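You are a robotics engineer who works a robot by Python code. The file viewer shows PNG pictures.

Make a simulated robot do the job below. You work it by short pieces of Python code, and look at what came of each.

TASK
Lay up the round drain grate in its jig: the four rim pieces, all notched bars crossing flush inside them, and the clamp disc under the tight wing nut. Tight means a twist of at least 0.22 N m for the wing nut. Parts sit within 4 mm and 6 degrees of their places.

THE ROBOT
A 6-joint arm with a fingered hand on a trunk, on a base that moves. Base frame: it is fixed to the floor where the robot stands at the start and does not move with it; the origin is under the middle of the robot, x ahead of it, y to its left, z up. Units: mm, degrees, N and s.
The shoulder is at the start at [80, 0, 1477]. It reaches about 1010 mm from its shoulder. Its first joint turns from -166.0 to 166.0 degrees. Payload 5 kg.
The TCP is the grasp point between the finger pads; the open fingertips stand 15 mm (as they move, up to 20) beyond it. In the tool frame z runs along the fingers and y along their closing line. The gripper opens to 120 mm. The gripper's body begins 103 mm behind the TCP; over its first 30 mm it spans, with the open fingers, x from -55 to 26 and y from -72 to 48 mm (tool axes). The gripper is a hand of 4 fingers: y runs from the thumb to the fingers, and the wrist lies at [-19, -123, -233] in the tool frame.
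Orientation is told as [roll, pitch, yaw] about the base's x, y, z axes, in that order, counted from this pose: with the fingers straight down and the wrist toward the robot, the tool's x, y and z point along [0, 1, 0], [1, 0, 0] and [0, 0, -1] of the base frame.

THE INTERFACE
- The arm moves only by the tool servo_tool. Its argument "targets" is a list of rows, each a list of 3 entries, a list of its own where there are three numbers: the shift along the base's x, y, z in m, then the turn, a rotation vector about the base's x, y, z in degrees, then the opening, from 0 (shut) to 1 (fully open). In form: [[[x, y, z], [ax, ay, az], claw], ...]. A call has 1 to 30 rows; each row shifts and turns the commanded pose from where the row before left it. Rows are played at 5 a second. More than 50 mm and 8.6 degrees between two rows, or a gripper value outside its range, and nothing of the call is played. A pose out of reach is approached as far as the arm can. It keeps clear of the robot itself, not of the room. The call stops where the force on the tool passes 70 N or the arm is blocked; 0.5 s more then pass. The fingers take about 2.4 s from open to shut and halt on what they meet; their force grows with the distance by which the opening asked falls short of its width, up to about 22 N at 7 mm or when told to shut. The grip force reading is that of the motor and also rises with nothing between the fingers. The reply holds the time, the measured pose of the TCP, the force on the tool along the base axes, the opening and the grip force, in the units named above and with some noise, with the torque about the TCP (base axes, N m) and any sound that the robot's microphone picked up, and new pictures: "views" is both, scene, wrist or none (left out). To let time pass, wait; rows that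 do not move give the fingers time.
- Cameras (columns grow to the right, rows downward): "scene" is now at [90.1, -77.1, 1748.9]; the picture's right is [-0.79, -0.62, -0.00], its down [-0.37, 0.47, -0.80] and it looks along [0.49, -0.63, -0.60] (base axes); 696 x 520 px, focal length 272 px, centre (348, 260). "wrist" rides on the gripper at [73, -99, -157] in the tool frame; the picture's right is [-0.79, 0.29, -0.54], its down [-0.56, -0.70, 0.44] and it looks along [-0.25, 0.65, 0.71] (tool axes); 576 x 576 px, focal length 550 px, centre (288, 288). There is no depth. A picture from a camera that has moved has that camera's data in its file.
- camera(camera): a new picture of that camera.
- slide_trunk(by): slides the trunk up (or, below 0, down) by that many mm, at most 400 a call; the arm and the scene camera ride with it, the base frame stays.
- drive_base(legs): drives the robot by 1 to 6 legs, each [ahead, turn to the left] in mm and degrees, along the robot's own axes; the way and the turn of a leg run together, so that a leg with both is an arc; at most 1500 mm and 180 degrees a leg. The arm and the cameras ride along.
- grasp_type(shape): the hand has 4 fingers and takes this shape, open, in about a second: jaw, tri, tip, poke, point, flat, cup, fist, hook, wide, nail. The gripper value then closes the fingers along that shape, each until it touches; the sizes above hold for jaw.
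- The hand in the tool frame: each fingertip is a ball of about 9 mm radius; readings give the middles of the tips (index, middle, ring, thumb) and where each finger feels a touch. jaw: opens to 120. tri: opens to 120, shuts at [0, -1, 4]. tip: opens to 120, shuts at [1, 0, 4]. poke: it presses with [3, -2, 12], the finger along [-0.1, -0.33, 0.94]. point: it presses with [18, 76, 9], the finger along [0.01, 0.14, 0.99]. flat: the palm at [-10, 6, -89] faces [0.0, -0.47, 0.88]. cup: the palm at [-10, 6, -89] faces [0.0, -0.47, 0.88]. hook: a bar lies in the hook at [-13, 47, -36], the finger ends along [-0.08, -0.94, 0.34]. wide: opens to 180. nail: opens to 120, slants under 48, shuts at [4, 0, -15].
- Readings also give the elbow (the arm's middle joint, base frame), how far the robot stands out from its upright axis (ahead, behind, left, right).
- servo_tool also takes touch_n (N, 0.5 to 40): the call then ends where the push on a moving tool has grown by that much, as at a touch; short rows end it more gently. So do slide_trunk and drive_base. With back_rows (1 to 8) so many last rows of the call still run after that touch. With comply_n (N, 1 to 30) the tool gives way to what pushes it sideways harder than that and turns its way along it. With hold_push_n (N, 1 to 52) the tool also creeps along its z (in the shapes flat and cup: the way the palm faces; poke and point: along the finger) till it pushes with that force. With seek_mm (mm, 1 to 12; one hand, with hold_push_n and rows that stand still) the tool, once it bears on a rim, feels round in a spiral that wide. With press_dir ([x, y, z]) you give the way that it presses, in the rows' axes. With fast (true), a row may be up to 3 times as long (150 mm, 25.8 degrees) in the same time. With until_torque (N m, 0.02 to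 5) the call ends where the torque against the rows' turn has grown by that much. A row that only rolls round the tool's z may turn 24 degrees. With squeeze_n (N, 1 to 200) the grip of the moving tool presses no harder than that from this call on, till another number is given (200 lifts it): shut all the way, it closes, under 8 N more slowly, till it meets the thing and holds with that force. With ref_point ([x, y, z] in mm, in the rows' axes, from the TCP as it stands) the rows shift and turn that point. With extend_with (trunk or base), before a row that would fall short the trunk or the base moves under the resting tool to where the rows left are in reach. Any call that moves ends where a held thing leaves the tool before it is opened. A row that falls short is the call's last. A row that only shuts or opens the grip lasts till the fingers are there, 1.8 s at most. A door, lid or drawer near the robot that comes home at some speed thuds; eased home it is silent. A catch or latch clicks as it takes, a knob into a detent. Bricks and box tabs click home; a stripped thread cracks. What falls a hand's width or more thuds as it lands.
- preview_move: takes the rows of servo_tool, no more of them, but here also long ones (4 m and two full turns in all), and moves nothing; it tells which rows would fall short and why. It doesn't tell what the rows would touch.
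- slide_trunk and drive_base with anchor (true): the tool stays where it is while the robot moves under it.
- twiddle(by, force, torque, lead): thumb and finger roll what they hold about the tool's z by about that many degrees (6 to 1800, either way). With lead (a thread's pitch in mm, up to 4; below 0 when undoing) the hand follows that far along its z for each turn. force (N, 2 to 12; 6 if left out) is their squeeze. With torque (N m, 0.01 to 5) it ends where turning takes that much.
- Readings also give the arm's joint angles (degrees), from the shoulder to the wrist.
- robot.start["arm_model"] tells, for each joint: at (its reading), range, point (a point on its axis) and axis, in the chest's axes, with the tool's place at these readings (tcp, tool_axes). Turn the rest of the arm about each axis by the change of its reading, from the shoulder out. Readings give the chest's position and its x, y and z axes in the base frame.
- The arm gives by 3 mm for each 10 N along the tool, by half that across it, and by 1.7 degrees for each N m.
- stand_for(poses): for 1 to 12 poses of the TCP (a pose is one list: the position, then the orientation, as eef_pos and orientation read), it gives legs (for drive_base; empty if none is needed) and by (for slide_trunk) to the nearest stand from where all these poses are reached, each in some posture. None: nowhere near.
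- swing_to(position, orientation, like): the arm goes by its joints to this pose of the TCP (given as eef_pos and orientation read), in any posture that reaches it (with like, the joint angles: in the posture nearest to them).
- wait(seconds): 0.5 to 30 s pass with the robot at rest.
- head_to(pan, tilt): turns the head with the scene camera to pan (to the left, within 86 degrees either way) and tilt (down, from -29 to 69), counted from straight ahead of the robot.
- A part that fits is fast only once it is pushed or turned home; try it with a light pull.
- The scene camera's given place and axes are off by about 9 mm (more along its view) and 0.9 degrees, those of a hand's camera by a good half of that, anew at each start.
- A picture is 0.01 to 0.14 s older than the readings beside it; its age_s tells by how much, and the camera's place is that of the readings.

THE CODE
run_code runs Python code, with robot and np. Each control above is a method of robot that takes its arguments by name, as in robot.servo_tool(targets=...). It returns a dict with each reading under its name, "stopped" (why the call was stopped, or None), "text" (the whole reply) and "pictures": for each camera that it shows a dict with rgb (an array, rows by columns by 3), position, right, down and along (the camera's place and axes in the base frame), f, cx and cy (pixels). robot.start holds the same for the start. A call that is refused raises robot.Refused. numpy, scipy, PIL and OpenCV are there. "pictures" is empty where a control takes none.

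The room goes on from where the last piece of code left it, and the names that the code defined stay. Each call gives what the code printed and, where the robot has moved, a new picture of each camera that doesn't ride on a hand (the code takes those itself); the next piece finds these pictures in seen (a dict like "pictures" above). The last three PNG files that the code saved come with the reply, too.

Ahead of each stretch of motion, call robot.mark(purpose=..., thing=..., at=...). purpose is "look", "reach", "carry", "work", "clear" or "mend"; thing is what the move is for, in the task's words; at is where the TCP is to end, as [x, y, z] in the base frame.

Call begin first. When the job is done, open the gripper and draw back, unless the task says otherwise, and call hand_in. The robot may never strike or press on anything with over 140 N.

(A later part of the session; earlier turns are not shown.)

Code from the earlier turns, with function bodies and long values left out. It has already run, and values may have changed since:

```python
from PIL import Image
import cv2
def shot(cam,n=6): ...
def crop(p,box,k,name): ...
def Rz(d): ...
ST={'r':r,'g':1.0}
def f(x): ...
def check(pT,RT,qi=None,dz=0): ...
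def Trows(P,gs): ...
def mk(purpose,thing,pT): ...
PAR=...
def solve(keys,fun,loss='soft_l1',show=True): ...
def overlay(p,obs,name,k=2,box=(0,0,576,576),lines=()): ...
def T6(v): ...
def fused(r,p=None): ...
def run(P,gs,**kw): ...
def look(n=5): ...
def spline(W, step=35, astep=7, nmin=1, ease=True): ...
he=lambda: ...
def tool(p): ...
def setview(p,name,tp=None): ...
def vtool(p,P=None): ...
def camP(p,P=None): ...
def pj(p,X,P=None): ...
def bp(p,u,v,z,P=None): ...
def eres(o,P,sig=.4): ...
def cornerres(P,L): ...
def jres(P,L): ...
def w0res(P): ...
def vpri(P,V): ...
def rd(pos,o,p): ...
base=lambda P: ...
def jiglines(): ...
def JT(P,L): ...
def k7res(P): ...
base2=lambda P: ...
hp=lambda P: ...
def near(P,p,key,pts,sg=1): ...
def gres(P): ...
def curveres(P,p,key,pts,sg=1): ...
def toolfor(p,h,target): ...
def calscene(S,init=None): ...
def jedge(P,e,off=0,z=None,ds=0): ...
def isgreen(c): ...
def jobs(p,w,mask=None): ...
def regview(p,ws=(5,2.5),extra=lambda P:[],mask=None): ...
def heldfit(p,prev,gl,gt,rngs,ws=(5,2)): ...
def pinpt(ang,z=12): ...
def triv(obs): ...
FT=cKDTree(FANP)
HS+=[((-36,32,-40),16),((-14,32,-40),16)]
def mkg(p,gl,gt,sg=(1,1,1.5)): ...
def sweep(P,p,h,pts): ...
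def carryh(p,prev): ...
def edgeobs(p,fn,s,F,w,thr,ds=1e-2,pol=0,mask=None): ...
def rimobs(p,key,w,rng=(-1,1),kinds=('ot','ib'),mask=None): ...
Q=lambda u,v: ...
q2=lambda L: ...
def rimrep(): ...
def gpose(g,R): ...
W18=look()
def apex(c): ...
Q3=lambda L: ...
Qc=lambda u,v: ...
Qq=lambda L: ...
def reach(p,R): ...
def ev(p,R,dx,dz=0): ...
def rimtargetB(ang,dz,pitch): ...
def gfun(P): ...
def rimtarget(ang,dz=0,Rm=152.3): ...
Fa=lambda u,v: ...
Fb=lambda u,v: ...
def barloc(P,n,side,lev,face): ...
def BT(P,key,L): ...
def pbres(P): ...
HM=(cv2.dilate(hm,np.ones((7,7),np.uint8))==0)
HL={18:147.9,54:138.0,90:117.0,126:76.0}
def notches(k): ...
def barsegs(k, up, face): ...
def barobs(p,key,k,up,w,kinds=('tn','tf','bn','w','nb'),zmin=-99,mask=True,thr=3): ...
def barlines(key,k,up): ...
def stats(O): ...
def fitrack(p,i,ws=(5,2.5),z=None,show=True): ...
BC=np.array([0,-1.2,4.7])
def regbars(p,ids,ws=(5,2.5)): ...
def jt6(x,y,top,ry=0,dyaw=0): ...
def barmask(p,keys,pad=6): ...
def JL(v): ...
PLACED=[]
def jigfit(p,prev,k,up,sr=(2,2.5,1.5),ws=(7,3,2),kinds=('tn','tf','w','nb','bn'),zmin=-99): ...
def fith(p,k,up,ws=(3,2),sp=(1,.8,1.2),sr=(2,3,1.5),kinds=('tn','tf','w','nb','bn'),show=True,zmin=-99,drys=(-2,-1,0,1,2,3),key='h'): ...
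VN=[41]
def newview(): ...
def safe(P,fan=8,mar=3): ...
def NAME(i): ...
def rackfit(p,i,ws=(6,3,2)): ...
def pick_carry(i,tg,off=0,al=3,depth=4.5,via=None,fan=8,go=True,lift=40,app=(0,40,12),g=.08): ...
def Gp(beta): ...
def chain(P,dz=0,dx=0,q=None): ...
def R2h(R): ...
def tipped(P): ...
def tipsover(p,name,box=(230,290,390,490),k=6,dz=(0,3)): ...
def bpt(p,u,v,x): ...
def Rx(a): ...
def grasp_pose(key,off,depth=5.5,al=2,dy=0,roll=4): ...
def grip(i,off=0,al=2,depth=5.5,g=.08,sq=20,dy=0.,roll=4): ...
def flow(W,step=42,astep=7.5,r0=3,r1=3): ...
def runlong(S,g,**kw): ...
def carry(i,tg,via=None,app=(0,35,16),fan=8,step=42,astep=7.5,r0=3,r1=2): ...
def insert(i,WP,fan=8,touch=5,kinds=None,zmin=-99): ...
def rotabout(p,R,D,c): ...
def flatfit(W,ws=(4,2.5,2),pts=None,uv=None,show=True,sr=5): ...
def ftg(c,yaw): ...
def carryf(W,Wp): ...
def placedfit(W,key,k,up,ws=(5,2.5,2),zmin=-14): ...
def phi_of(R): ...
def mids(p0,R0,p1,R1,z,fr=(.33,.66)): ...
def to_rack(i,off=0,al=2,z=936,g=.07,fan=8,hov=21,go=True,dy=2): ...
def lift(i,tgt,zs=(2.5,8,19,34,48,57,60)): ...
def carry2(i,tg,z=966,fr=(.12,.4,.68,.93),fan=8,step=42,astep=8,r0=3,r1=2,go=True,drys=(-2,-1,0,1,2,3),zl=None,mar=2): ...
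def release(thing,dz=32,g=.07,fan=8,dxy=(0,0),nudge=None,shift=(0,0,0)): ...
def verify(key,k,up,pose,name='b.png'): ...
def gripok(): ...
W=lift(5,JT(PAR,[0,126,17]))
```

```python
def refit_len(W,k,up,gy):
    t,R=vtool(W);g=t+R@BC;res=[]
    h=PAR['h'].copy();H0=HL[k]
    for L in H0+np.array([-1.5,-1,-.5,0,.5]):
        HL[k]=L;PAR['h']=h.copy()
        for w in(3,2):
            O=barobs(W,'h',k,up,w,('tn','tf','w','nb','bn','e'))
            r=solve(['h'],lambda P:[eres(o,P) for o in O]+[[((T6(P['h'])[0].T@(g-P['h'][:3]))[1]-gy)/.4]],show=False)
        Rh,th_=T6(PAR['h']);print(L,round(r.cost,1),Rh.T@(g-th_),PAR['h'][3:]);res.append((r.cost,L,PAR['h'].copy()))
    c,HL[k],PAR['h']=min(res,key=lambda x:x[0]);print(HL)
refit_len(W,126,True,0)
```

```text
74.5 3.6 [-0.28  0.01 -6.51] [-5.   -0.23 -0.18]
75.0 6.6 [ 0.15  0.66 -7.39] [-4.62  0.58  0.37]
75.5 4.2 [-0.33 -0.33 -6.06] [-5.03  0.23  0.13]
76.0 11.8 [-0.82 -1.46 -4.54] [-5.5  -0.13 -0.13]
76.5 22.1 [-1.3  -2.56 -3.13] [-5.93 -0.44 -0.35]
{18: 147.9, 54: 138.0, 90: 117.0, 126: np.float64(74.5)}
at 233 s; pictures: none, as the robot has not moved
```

```python
HL[126]=75.4
O=fith(W,126,True,sr=(3,2,1.5),kinds=('tn','tf','w','nb','bn','e'),drys=(0,))
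W=carry2(5,jt6(0,122,920),z=940,zl=936,fr=(.12,.4,.68,.92),drys=(-1,0,1))
```

```text
h [849.38 398.73 945.51  -4.96   0.28   0.16] d [ 0.02  0.15 -0.23  0.03  0.51  0.34] grip in bar [-0.25 -0.16 -6.29] sc 122 [('tn', 15, 0.11, 0.17), ('tf', 13, 0.02, 0.37), ('w', 9, 0.02, 0.17), ('nb', 4, -0.06, 0.47), ('bn', 27, -0.08, 0.08), ('e', 13, -0.0, 0.06)]
vet: joint margin 7 fan 122 ikerr 0.0
13
t 236.0 T [861.8  36.9 918.2] oriT [-1.8 -4.5 89.3] F_T [-0.2  0.4 -0.8] M [ 0.   -0.05 -0.01] gap 1.4 ff 20.1 q [11.1, 32.1, 0.0, 70.7, 42.9, -107.6, -93.2] stop None
   pose [861.37  36.85 917.92] err [-0.29 -0.06 -0.57] [-0.25  0.09  0.32] tips [12.0, 6.8, 4.9] [-0.2, -11.6, 2.6] ['touch: [[10.3, 0.8, 4.5], [-11.7, 1.7, 3.8], -, [-0.1, -4.3, 2.5]]']
reg [-0.25  0.08 -0.6  -0.01  0.01 -0.02] [(22, -0.0, 0.15), (25, 0.09, 1.12)]
h [861.67  36.21 918.84  -0.37   0.4    0.15] d [ 0.16 -0.08  0.01 -0.11  0.3   0.24] grip in bar [-0.37 -0.06 -6.3 ] sc 109 [('tn', 15, 0.02, 0.19), ('tf', 13, 0.07, 0.11), ('w', 8, -0.12, 0.3), ('nb', 4, -0.33, 0.19), ('bn', 27, 0.02, 0.08), ('e', 12, 0.13, 0.27)]
in jig [ -0.38 121.95 918.84  -0.37   0.4    0.53]
at 236 s; pictures: scene, a.png
```

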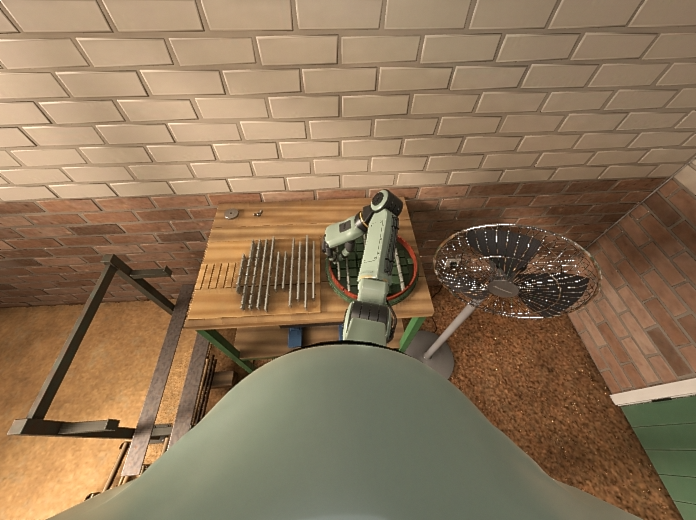

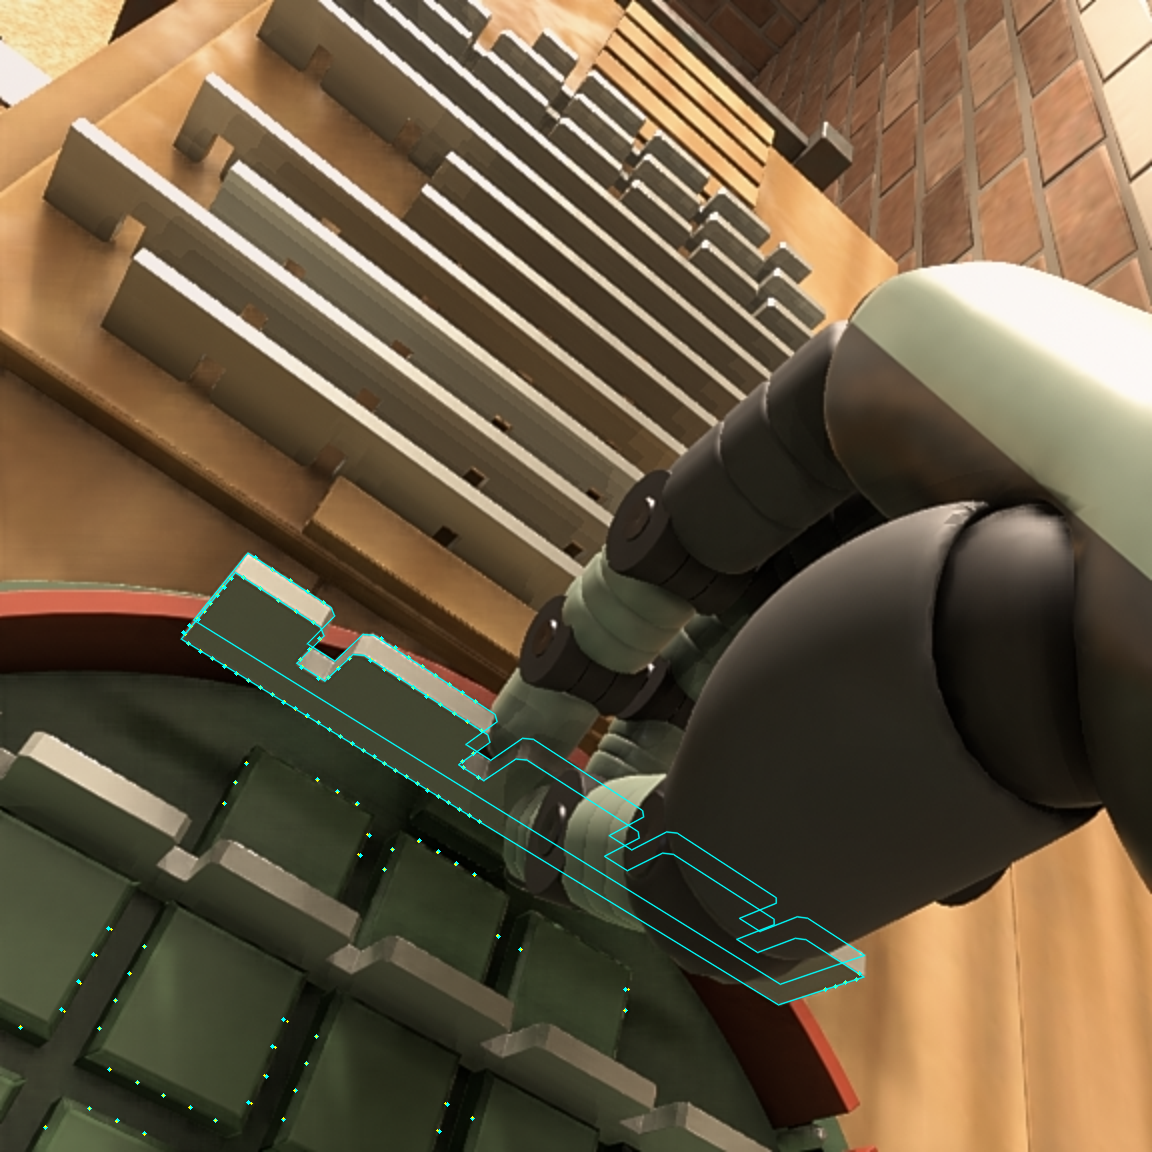

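```python
W=insert(5,[jt6(0,y,z) for y,z in[(122.5,911),(123.8,904.5),(125.4,899.5),(125.7,895),(125.7,892),(125.7,889)]],touch=4,kinds=('tn','tf','w','nb','e'),zmin=-16)
```

```text
vet: joint margin 7 fan 115 ikerr 0.0
t 238.1 T [863.   40.2 891.4] oriT [-2.4 -5.2 88.9] F_T [-0.3 -0.  -0.4] M [ 0.06 -0.   -0.02] gap 1.0 ff 20.3 q [11.0, 31.3, 0.0, 67.4, 42.8, -103.8, -95.9] stop stopped in row 6: the force on the tool changed by as much as was asked; the commanded pose now lies on the row's line, as far along as the tool got
   pose [862.28  40.51 891.81] err [ 0.74 -0.18  4.33] [ 0.28 -0.2   0.1 ] tips [11.0, 7.1, 4.2] [-0.2, -11.6, 2.6] ['touch: [[10.5, 0.8, 3.4], [-11.1, 5.2, 3.9], -, [-0.7, -3.9, 3.2]]', "stopped in row 6: the force on the tool changed by as much as was asked; the commanded pose now lies on the row's line, as far along as the tool got"]
reg [-0.44 -0.14 -0.46  0.01  0.   -0.02] [(21, 0.01, 0.16), (17, 0.26, 1.41)]
h [861.87  38.85 893.73   0.79  -0.22  -0.03] d [-0.51 -0.78  0.86  0.5  -0.02  0.26] grip in bar [ 0.13  0.66 -7.17] sc 77 [('tn', 15, -0.03, 0.16), ('tf', 13, 0.18, 0.13), ('w', 9, 0.1, 0.6), ('nb', 4, -0.12, 0.07), ('e', 9, 0.01, 0.22)]
in jig [ -0.2  124.59 893.73   0.79  -0.22   0.35]
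at 238 s; pictures: scene, a.png
```

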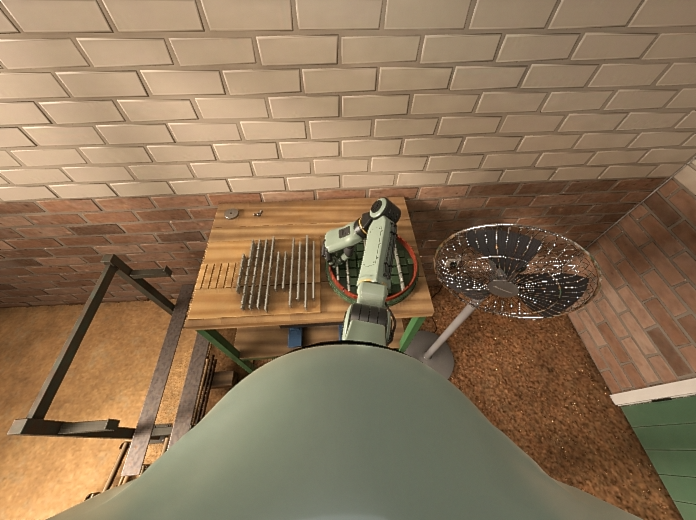

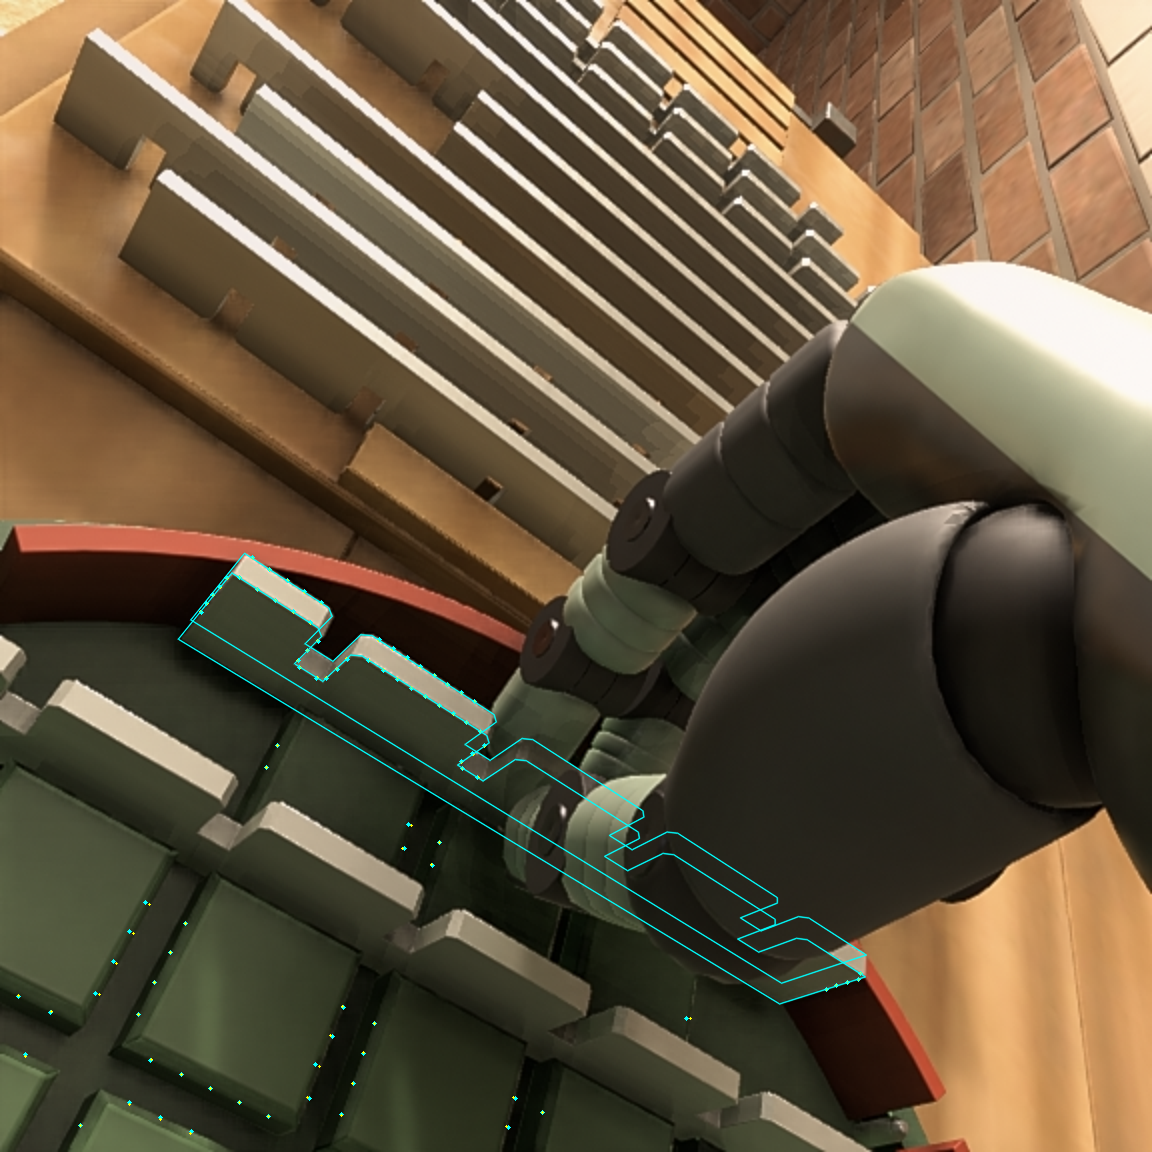

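```python
import inspect
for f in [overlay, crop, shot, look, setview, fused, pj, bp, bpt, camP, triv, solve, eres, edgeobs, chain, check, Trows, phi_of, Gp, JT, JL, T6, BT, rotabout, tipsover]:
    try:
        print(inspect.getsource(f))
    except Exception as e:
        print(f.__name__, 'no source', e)
print(ST['w'], PAR['h'], JL(PAR['h']), ST['r']['text'])
overlay(ST['w'],[],'a.png',2,lines=barlines('h',126,True))
```

```text
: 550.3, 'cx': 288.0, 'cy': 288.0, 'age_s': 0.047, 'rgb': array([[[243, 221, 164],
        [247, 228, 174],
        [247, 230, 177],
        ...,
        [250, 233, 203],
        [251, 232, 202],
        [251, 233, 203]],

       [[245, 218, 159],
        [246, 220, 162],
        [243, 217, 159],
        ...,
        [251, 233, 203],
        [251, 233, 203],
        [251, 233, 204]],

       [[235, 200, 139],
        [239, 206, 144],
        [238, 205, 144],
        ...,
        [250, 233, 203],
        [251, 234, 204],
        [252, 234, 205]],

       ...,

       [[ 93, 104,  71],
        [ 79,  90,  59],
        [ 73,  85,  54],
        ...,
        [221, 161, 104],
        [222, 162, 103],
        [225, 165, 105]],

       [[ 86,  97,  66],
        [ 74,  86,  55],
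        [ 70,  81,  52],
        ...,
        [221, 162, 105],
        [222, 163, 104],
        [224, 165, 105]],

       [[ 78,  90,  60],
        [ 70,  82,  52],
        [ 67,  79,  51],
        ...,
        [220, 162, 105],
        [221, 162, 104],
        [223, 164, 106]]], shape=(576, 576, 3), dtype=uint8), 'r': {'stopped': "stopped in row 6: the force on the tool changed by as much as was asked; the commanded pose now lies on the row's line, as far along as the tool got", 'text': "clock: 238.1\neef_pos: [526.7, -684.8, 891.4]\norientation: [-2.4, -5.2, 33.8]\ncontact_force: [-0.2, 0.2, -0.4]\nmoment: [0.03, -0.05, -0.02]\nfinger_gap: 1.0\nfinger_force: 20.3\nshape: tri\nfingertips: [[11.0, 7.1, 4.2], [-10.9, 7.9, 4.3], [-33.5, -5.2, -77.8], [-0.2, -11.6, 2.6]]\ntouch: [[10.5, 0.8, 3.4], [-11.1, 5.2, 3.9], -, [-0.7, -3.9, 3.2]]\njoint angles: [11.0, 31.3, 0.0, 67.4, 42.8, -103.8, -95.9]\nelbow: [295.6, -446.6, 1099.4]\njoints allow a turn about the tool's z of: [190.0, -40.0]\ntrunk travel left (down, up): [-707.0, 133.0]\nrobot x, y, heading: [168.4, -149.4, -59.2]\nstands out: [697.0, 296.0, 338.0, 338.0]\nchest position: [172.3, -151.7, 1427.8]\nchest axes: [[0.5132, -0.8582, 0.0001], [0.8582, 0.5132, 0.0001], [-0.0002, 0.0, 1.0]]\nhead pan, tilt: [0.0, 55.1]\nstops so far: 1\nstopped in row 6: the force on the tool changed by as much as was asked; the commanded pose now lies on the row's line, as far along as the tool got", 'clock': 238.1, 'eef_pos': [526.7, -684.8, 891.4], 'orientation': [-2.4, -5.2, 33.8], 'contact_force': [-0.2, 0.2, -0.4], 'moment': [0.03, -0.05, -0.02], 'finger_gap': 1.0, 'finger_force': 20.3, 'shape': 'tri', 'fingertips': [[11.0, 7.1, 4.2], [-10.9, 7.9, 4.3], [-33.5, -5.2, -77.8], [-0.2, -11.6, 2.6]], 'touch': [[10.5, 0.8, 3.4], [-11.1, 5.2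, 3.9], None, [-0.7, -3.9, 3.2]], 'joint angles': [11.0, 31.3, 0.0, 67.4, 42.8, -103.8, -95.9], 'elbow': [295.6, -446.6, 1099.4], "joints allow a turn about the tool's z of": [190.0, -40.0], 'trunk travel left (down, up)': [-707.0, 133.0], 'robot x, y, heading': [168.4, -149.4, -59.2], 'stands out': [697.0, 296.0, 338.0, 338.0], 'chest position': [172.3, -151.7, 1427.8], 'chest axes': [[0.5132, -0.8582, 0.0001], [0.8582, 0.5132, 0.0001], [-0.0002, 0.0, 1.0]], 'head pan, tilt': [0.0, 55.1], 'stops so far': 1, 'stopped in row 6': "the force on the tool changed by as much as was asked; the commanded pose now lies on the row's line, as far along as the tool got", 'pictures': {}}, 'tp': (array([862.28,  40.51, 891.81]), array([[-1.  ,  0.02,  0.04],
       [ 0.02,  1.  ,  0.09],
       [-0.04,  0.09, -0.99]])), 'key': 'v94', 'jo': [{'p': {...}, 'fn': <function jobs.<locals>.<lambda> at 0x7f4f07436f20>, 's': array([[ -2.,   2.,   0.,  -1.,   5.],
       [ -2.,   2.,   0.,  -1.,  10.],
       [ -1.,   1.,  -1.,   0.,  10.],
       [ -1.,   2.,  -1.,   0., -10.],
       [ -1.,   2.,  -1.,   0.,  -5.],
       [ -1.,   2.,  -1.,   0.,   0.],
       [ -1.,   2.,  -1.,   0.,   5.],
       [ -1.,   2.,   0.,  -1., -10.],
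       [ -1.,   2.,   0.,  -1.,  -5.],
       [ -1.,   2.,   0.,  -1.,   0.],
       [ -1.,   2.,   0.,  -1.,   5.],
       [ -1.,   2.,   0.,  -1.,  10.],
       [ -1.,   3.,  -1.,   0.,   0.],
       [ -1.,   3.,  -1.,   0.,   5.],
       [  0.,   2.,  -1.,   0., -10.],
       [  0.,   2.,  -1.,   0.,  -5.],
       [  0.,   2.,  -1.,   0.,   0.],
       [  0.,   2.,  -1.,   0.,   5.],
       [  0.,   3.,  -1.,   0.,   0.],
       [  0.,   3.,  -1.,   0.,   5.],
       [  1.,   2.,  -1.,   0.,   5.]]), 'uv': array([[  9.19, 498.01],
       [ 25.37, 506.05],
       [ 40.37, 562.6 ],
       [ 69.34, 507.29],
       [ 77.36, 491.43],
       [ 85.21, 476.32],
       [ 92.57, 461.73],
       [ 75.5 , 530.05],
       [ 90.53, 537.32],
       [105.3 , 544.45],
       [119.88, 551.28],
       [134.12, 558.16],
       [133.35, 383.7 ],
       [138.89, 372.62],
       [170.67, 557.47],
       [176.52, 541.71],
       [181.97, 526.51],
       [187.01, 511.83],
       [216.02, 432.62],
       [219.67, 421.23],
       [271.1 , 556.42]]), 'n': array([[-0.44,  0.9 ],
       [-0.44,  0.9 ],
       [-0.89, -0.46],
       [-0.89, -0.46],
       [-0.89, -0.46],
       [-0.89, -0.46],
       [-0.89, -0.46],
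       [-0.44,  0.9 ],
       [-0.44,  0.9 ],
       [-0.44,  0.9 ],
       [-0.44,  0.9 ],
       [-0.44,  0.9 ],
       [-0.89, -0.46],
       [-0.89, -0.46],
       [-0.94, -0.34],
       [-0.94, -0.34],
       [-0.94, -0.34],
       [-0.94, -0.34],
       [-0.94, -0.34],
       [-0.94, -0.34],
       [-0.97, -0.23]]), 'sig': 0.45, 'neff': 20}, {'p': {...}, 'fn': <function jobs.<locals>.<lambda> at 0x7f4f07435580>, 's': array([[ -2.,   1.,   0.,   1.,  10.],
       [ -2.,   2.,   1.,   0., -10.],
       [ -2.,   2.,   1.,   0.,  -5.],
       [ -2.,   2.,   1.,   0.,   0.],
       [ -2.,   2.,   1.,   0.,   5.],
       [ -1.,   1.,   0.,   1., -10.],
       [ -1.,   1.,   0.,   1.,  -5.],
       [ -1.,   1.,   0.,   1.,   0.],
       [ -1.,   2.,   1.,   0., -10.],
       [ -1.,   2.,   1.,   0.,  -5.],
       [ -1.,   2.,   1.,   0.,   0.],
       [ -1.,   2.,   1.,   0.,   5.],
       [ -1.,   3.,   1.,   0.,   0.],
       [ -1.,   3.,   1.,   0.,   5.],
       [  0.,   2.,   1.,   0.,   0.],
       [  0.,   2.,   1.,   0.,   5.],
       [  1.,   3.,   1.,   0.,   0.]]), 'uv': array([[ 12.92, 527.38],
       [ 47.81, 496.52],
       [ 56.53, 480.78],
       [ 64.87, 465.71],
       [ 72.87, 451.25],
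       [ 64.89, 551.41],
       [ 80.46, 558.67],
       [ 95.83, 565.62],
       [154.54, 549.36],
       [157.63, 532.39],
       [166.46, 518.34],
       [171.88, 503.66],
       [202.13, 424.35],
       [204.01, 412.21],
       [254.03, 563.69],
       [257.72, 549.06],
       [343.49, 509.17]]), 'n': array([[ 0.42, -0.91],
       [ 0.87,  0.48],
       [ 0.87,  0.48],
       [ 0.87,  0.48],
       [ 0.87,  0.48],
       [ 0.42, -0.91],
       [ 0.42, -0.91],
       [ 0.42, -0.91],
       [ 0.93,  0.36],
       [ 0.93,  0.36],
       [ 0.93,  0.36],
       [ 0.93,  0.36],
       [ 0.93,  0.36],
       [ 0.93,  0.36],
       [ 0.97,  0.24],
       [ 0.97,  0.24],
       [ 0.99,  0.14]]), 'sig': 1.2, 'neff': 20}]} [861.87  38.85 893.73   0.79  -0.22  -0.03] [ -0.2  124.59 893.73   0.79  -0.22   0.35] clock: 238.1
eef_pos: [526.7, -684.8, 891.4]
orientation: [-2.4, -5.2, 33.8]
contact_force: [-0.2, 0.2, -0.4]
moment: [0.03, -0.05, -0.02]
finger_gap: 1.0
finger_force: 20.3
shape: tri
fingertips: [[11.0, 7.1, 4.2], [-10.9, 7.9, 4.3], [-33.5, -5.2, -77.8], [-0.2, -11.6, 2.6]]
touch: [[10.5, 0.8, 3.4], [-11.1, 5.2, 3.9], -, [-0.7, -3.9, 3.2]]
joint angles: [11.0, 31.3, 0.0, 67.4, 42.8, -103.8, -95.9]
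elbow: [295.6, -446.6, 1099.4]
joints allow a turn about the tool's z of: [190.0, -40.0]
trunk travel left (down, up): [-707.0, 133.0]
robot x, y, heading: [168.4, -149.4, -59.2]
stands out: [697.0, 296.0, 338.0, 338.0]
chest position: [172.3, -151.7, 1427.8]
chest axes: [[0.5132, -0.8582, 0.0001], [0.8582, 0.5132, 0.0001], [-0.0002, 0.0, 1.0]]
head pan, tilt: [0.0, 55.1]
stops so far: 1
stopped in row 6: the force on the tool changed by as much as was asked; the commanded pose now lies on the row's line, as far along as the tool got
at 238 s; pictures: a.png
```

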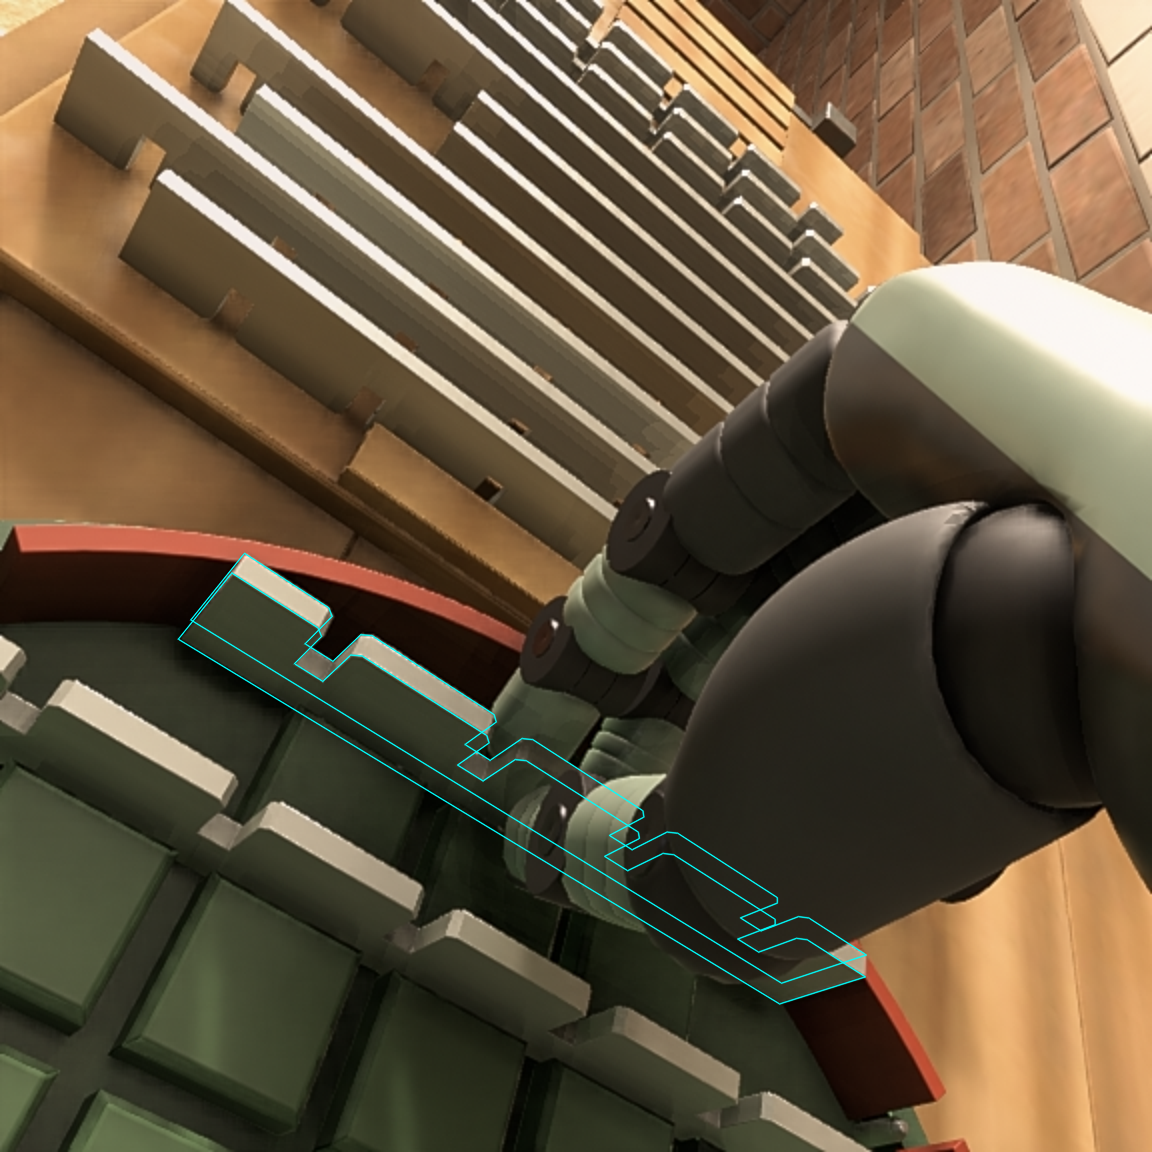

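```python
r=release(NAME(5),dz=32,g=.06)
W=verify('L126',126,True,jt6(0,126,888.7))
```

```text
vet: joint margin 7 fan 114 ikerr 0.0
t 239.8 T [862.3  39.9 923.2] oriT [-2.4 -5.1 88.8] F_T [ 0.5  0.7 -0.3] M [ 0.01 -0.02 -0.04] gap 8.3 ff 0.1 q [11.0, 31.7, 0.0, 72.2, 43.7, -107.6, -92.1] stop None
   pose [862.03  40.31 923.58] err [ 0.19 -0.06  0.22] [-0.14  0.02 -0.04] tips [12.0, 12.9, 5.4] [1.1, -12.9, 2.4] []
reg [-0.18  0.52 -0.14  0.01  0.   -0.01] [(20, 0.06, 0.29), (17, 0.6, 1.39)]
L126 [  0.05 125.91 888.52  -0.14   1.03   0.09] [('tn', 18, -0.06, 0.12), ('tf', 18, 0.35, 0.16), ('w', 12, 0.03, 0.27), ('nb', 6, -0.22, 0.04)]
at 240 s; pictures: scene, b.png
```

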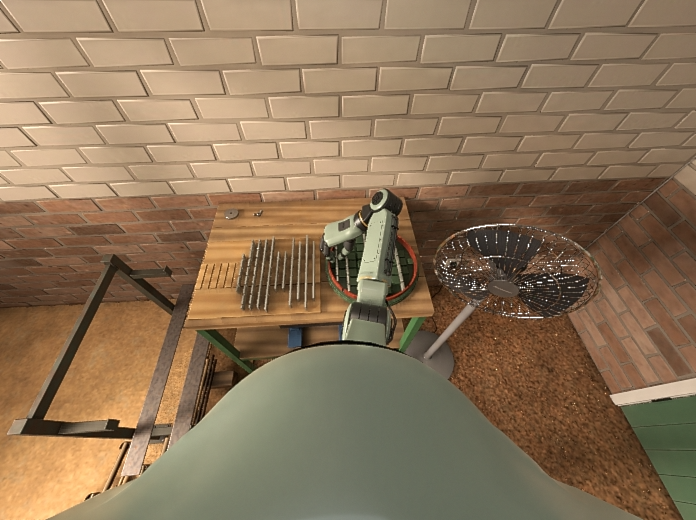

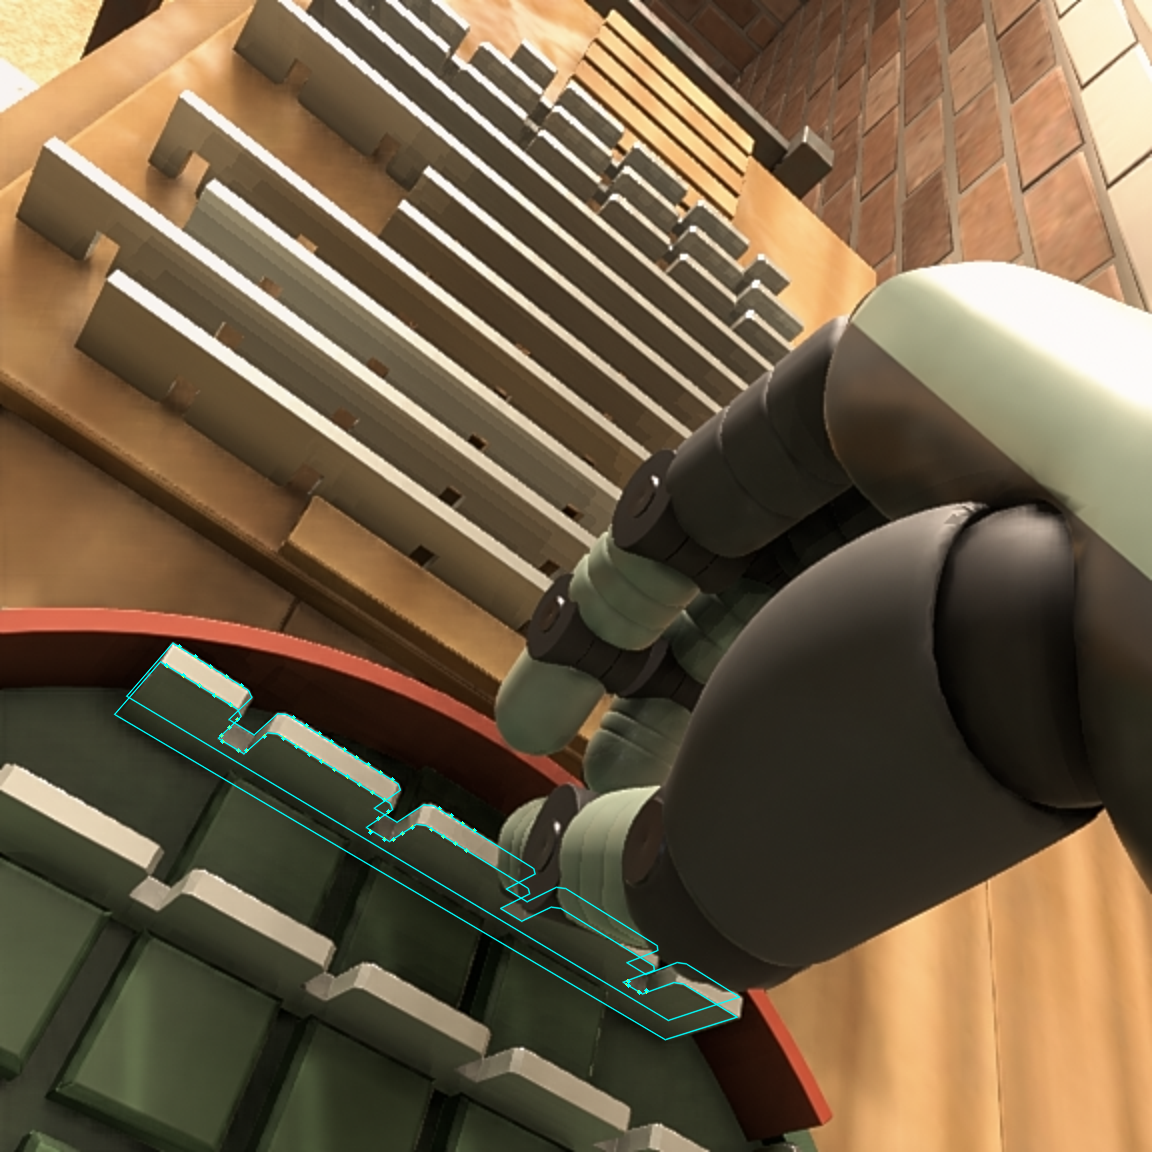

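```python
def hyp(i,off,al,tg,depth=5.5,dy=1.6,roll_in=-5):
    pg,Rg=grasp_pose('b%d'%i,off,depth,al,dy,0)
    h=PAR['b%d'%i].copy();h[3]+=roll_in
    Rh,th_=T6(h);Rt,tt=T6(tg);D=Rt@Rh.T
    return tt+D@(pg-th_),D@Rg
print(PAR['h'],PAR['b5'],PAR['b6'])
for al in (0,2,5,8,12):
  for dyaw,y in ((180,-126),(0,-126),(0,54),(180,54),(180,-54),(0,-54)):
    for top in (920,890):
        p,R=hyp(6,-.4,al,jt6(0,y,top,0,dyaw))
        q=np.array(ST['r']['joint angles'])
        if dyaw==180:
            for f in np.linspace(0,1,10):
                q,e,mar,cl,el=check(p,Rz((1-f)*180)@R,q)
        q,e,mar,cl,el=check(p,R,q)
        print(al,dyaw,y,top,'phi %.0f'%phi_of(R),np.round(q),'e %.1f mar %.0f fan %.0f'%(e,mar,cl))
```

```text
[861.87  38.85 893.73   0.79  -0.22  -0.03] [848.35 396.65 884.28  -0.26   0.    -0.36] [848.19 371.34 884.31   0.19   0.    -0.31]
0 180 -126 920 phi -90 [   9.   88.    0.  -56.  292.  -45. -226.] e 0.0 mar -128 fan 9
0 180 -126 890 phi -90 [  9.  26.   0.  76. -41. -91.  73.] e 0.0 mar 24 fan 11
0 0 -126 920 phi 90 [  31.   62.    0.   12.   34.  -99. -127.] e 4.8 mar 10 fan -19
0 0 -126 890 phi 90 [  31.   60.    0.   12.   34.  -96. -128.] e 13.7 mar 10 fan -31
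0 0 54 920 phi 90 [  17.   37.    0.   62.   42. -110.  -99.] e 0.0 mar 5 fan 73
0 0 54 890 phi 90 [  17.   37.    0.   57.   41. -107. -103.] e 0.0 mar 8 fan 62
0 180 54 920 phi -90 [ -10.   25.    0.   82.  -44. -107.   83.] e 0.0 mar 8 fan 181
0 180 54 890 phi -90 [ -10.   24.    0.   78.  -43. -104.   86.] e 0.0 mar 11 fan 184
0 180 -54 920 phi -90 [   1.   25.    0.   83.  -42. -100.   75.] e 0.0 mar 15 fan 77
0 180 -54 890 phi -90 [  1.  24.   0.  79. -42. -96.  78.] e 0.0 mar 19 fan 79
0 0 -54 920 phi 90 [  26.   47.    0.   44.   38. -109. -112.] e 0.0 mar 6 fan -12
0 0 -54 890 phi 90 [  26.   48.    0.   36.   37. -104. -116.] e 0.0 mar 11 fan -18
2 180 -126 920 phi -90 [  9.  28.   0.  78. -41. -96.  69.] e 0.0 mar 19 fan 10
2 180 -126 890 phi -90 [   9.   83.    0.  -50.  295.  -47. -230.] e 0.0 mar -131 fan 13
2 0 -126 920 phi 90 [  31.   61.    0.   14.   35.  -99. -127.] e 0.0 mar 12 fan -20
2 0 -126 890 phi 90 [  31.   60.    0.   12.   34.  -95. -129.] e 8.8 mar 10 fan -35
2 0 54 920 phi 90 [  17.   36.    0.   65.   42. -110. -100.] e 0.0 mar 5 fan 69
2 0 54 890 phi 90 [  17.   35.    0.   60.   41. -106. -103.] e 0.0 mar 9 fan 58
2 180 54 920 phi -90 [ -10.   26.    0.   81.  -44. -108.   82.] e 0.0 mar 7 fan 182
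2 180 54 890 phi -90 [ -10.   26.    0.   77.  -43. -105.   85.] e 0.0 mar 10 fan 184
2 180 -54 920 phi -90 [   1.   26.    0.   81.  -43. -101.   74.] e 0.0 mar 14 fan 77
2 180 -54 890 phi -90 [  1.  25.   0.  77. -42. -98.  77.] e 0.0 mar 17 fan 80
2 0 -54 920 phi 90 [  26.   45.    0.   47.   39. -110. -112.] e 0.0 mar 5 fan -13
2 0 -54 890 phi 90 [  26.   46.    0.   41.   38. -105. -116.] e 0.0 mar 10 fan -18
5 180 -126 920 phi -90 [  8.  30.   0.  75. -42. -97.  68.] e 0.0 mar 18 fan 12
5 180 -126 890 phi -90 [  8.  29.   0.  71. -42. -94.  71.] e 0.0 mar 21 fan 16
5 0 -126 920 phi 90 [  32.   53.    0.   30.   37. -104. -124.] e 0.0 mar 11 fan -33
5 0 -126 890 phi 90 [  32.   60.    0.   12.   36.  -94. -131.] e 1.8 mar 10 fan -42
5 0 54 920 phi 90 [  18.   34.    0.   68.   43. -109. -101.] e 0.0 mar 6 fan 63
5 0 54 890 phi 90 [  18.   33.    0.   64.   42. -105. -104.] e 0.0 mar 10 fan 52
5 180 54 920 phi -90 [ -10.   28.    0.   77.  -44. -110.   81.] e 0.0 mar 5 fan 183
5 180 54 890 phi -90 [ -10.   28.    0.   73.  -43. -106.   84.] e 0.0 mar 9 fan 185
5 180 -54 920 phi -90 [   1.   28.    0.   78.  -43. -103.   73.] e 0.0 mar 12 fan 79
5 180 -54 890 phi -90 [  1.  27.   0.  74. -43. -99.  76.] e 0.0 mar 16 fan 82
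5 0 -54 920 phi 90 [  27.   42.    0.   52.   40. -110. -113.] e 0.0 mar 5 fan -11
5 0 -54 890 phi 90 [  27.   43.    0.   46.   39. -105. -117.] e 0.0 mar 10 fan -20
8 180 -126 920 phi -90 [  8.  32.   0.  72. -43. -98.  67.] e 0.0 mar 17 fan 14
8 180 -126 890 phi -90 [  8.  31.   0.  67. -43. -95.  71.] e 0.0 mar 20 fan 18
8 0 -126 920 phi 90 [  32.   50.    0.   38.   39. -106. -124.] e 0.0 mar 9 fan -44
8 0 -126 890 phi 90 [  32.   52.    0.   27.   38. -100. -129.] e 0.0 mar 15 fan -53
8 0 54 920 phi 90 [  18.   32.    0.   72.   44. -108. -102.] e 0.0 mar 7 fan 58
8 0 54 890 phi 90 [  18.   31.    0.   67.   43. -104. -105.] e 0.0 mar 11 fan 47
8 180 54 920 phi -90 [ -10.   30.    0.   74.  -44. -111.   80.] e 0.0 mar 4 fan 183
8 180 54 890 phi -90 [ -10.   30.    0.   70.  -43. -108.   83.] e 0.0 mar 7 fan 185
8 180 -54 920 phi -90 [   1.   30.    0.   75.  -44. -104.   72.] e 0.0 mar 11 fan 80
8 180 -54 890 phi -90 [   1.   29.    0.   70.  -43. -100.   75.] e 0.0 mar 15 fan 83
8 0 -54 920 phi 90 [  27.   40.    0.   56.   42. -109. -113.] e 0.0 mar 6 fan -16
8 0 -54 890 phi 90 [  27.   40.    0.   51.   41. -105. -117.] e 0.0 mar 10 fan -31
12 180 -126 920 phi -90 [   8.   34.    0.   67.  -44. -100.   67.] e 0.0 mar 15 fan 18
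12 180 -126 890 phi -90 [  8.  34.   0.  62. -44. -96.  70.] e 0.0 mar 19 fan 21
12 0 -126 920 phi 90 [  33.   46.    0.   45.   41. -106. -124.] e 0.0 mar 9 fan -52
12 0 -126 890 phi 90 [  33.   47.    0.   37.   40. -101. -128.] e 0.0 mar 14 fan -52
12 0 54 920 phi 90 [  19.   29.    0.   76.   45. -106. -103.] e 0.0 mar 9 fan 53
12 0 54 890 phi 90 [  19.   29.    0.   71.   44. -103. -107.] e 0.0 mar 12 fan 41
12 180 54 920 phi -90 [ -10.   33.    0.   69.  -44. -112.   79.] e 0.0 mar 3 fan 185
12 180 54 890 phi -90 [ -10.   32.    0.   65.  -43. -109.   82.] e 0.0 mar 6 fan 186
12 180 -54 920 phi -90 [   1.   33.    0.   70.  -45. -105.   71.] e 0.0 mar 10 fan 82
12 180 -54 890 phi -90 [   1.   32.    0.   65.  -44. -102.   74.] e 0.0 mar 13 fan 84
12 0 -54 920 phi 90 [  28.   37.    0.   61.   43. -108. -115.] e 0.0 mar 7 fan -27
12 0 -54 890 phi 90 [  28.   37.    0.   56.   42. -104. -118.] e 0.0 mar 11 fan -42
at 240 s; pictures: none, as the robot has not moved
```

```python
print(HS)
for al in(2,8):
  for top in (920,893):
    p,R=hyp(6,-.4,al,jt6(0,-122 if top>900 else -126,top,0,180))
    for s,rad in HS:
        d,j=FT.query(p+R@np.array(s,float))
        if d-rad<35: print(al,top,s,rad,'cl %.0f'%(d-rad),np.round(p+R@np.array(s,float)),np.round(FT.data[j]))
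```

```text
[((-42, 32, -60), 18), ((-42, 32, -95), 18), ((-42, 10, -125), 18), ((-42, -20, -150), 18), ((-42, -44, -120), 18), ((-15, 32, -60), 18), ((-15, 32, -95), 18), ((-15, 10, -125), 18), ((-15, -20, -150), 18), ((-15, -44, -120), 18), ((11, 32, -60), 18), ((11, 32, -95), 18), ((11, 10, -125), 18), ((11, -20, -150), 18), ((11, -44, -120), 18), ((73, -99, -157), 32), ((30, -90, -170), 25), ((-19, -81, -177), 45), ((-19, -123, -233), 75), ((0, -45, -70), 22), ((0, -25, -30), 14), ((8, 25, -30), 14), ((-36, 32, -40), 16), ((-14, 32, -40), 16)]
2 920 (-42, 32, -60) 18 cl 14 [ 821. -237.  983.] [ 806. -264.  988.]
2 920 (-42, 32, -95) 18 cl 17 [ 822. -234. 1018.] [ 806. -265. 1020.]
2 920 (-15, 32, -60) 18 cl 31 [ 848. -237.  982.] [ 821. -278.  988.]
2 920 (-15, 32, -95) 18 cl 35 [ 849. -234. 1017.] [ 821. -278. 1009.]
2 920 (-36, 32, -40) 16 cl 19 [ 826. -239.  963.] [ 804. -266.  967.]
2 920 (-14, 32, -40) 16 cl 34 [ 848. -239.  962.] [ 820. -280.  967.]
2 893 (-42, 32, -60) 18 cl 14 [ 821. -241.  956.] [ 804. -266.  967.]
2 893 (-42, 32, -95) 18 cl 13 [ 822. -238.  991.] [ 806. -264.  988.]
2 893 (-15, 32, -60) 18 cl 31 [ 848. -241.  955.] [ 820. -280.  967.]
2 893 (-15, 32, -95) 18 cl 31 [ 849. -238.  990.] [ 821. -278.  988.]
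2 893 (-36, 32, -40) 16 cl 22 [ 826. -243.  936.] [ 802. -270.  946.]
8 920 (-42, 32, -60) 18 cl 17 [ 828. -237.  987.] [ 806. -264.  988.]
8 920 (-42, 32, -95) 18 cl 24 [ 833. -234. 1022.] [ 806. -265. 1020.]
8 920 (-36, 32, -40) 16 cl 23 [ 831. -239.  967.] [ 804. -266.  967.]
8 893 (-42, 32, -60) 18 cl 17 [ 828. -241.  960.] [ 804. -266.  967.]
8 893 (-42, 32, -95) 18 cl 20 [ 833. -238.  995.] [ 806. -264.  999.]
8 893 (-36, 32, -40) 16 cl 25 [ 831. -243.  940.] [ 802. -270.  946.]
at 240 s; pictures: none, as the robot has not moved
```

```python
S=shot('scene',6)
F=FT.data
def dots(p,X,box,k,name):
    im=np.array(Image.fromarray(p['rgb']).crop(box).resize((int((box[2]-box[0])*k),int((box[3]-box[1])*k)),Image.BICUBIC))
    Rc,oc=camP(p);ok=((X-oc)@Rc)[:,2]>20
    for u in pj(p,X[ok]):
        q=(u-box[:2])*k
        if (q>0).all() and q[0]<im.shape[1] and q[1]<im.shape[0]: cv2.circle(im,(int(q[0]),int(q[1])),1,(0,255,255),-1)
    Image.fromarray(im).save(name)
dots(S,F,np.array((380,190,620,340)),5,'a.png')
# wrist views that saw the near fan edge
E=np.array([805,-266,980.])
for n in range(1,VN[0]+1):
    W=globals().get('W%d'%n)
    if W is None or 'tp' not in W: continue
    Rc,oc=camP(W);Y=(E-oc)@Rc
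    if Y[2]>0:
        u=pj(W,E)
        if (u>-30).all() and (u<606).all(): print(n,np.round(u),np.round(Y[2]),np.round(W['tp'][0]))
```

```text
2 [504. 468.] 395.0 [ 686.  -56. 1069.]
3 [397. 489.] 333.0 [ 774. -134. 1070.]
14 [516. 449.] 253.0 [ 888. -236.  902.]
15 [539. 447.] 249.0 [ 886. -235.  893.]
16 [531. 418.] 257.0 [ 886. -233.  892.]
17 [534. 407.] 251.0 [ 884. -234.  894.]
18 [547. 421.] 252.0 [ 886. -234.  887.]
80 [521. 243.] 250.0 [ 864. -170.  919.]
81 [582. 208.] 225.0 [ 862. -176.  887.]
82 [512. 249.] 249.0 [ 862. -175.  922.]
87 [497. 214.] 324.0 [ 886. -104.  934.]
88 [571. 175.] 298.0 [ 886. -103.  889.]
89 [502. 214.] 324.0 [ 886. -104.  931.]
at 240 s; pictures: a.png
```

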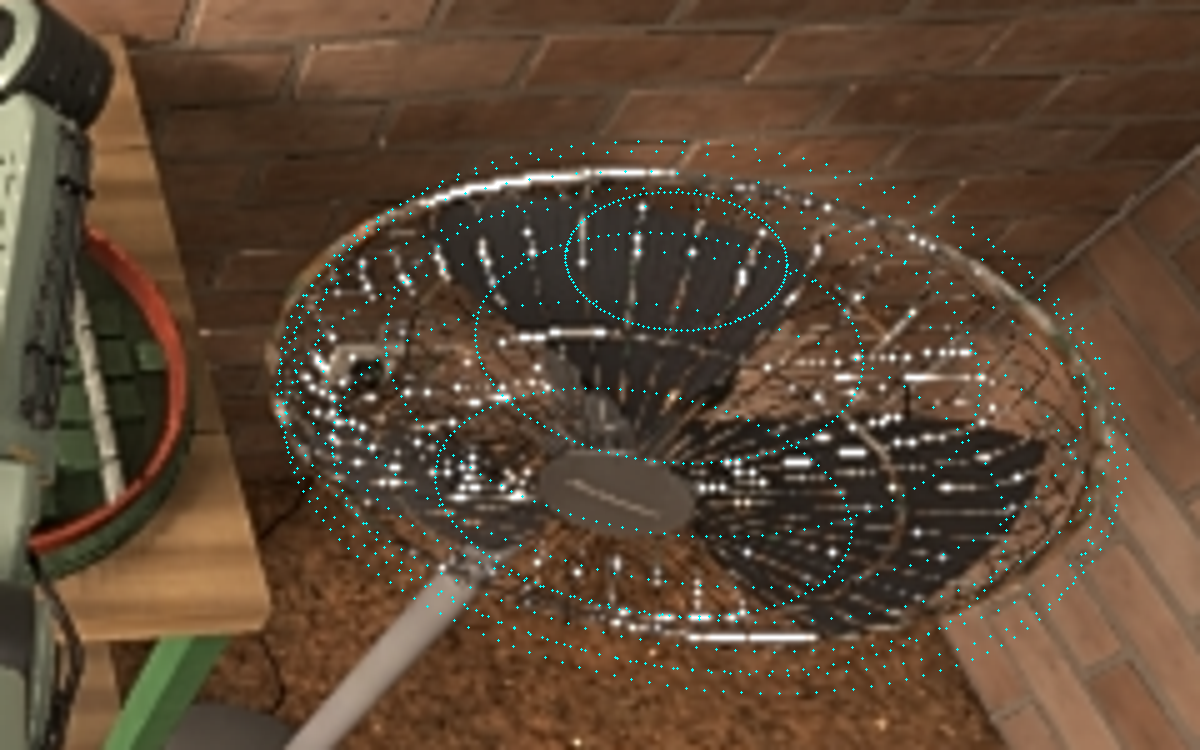

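```python
dots(W82,F,np.array((0,0,576,576)),2,'a.png');dots(W18,F,np.array((0,0,576,576)),2,'b.png')
```

```text
at 240 s; pictures: a.png, b.png
```

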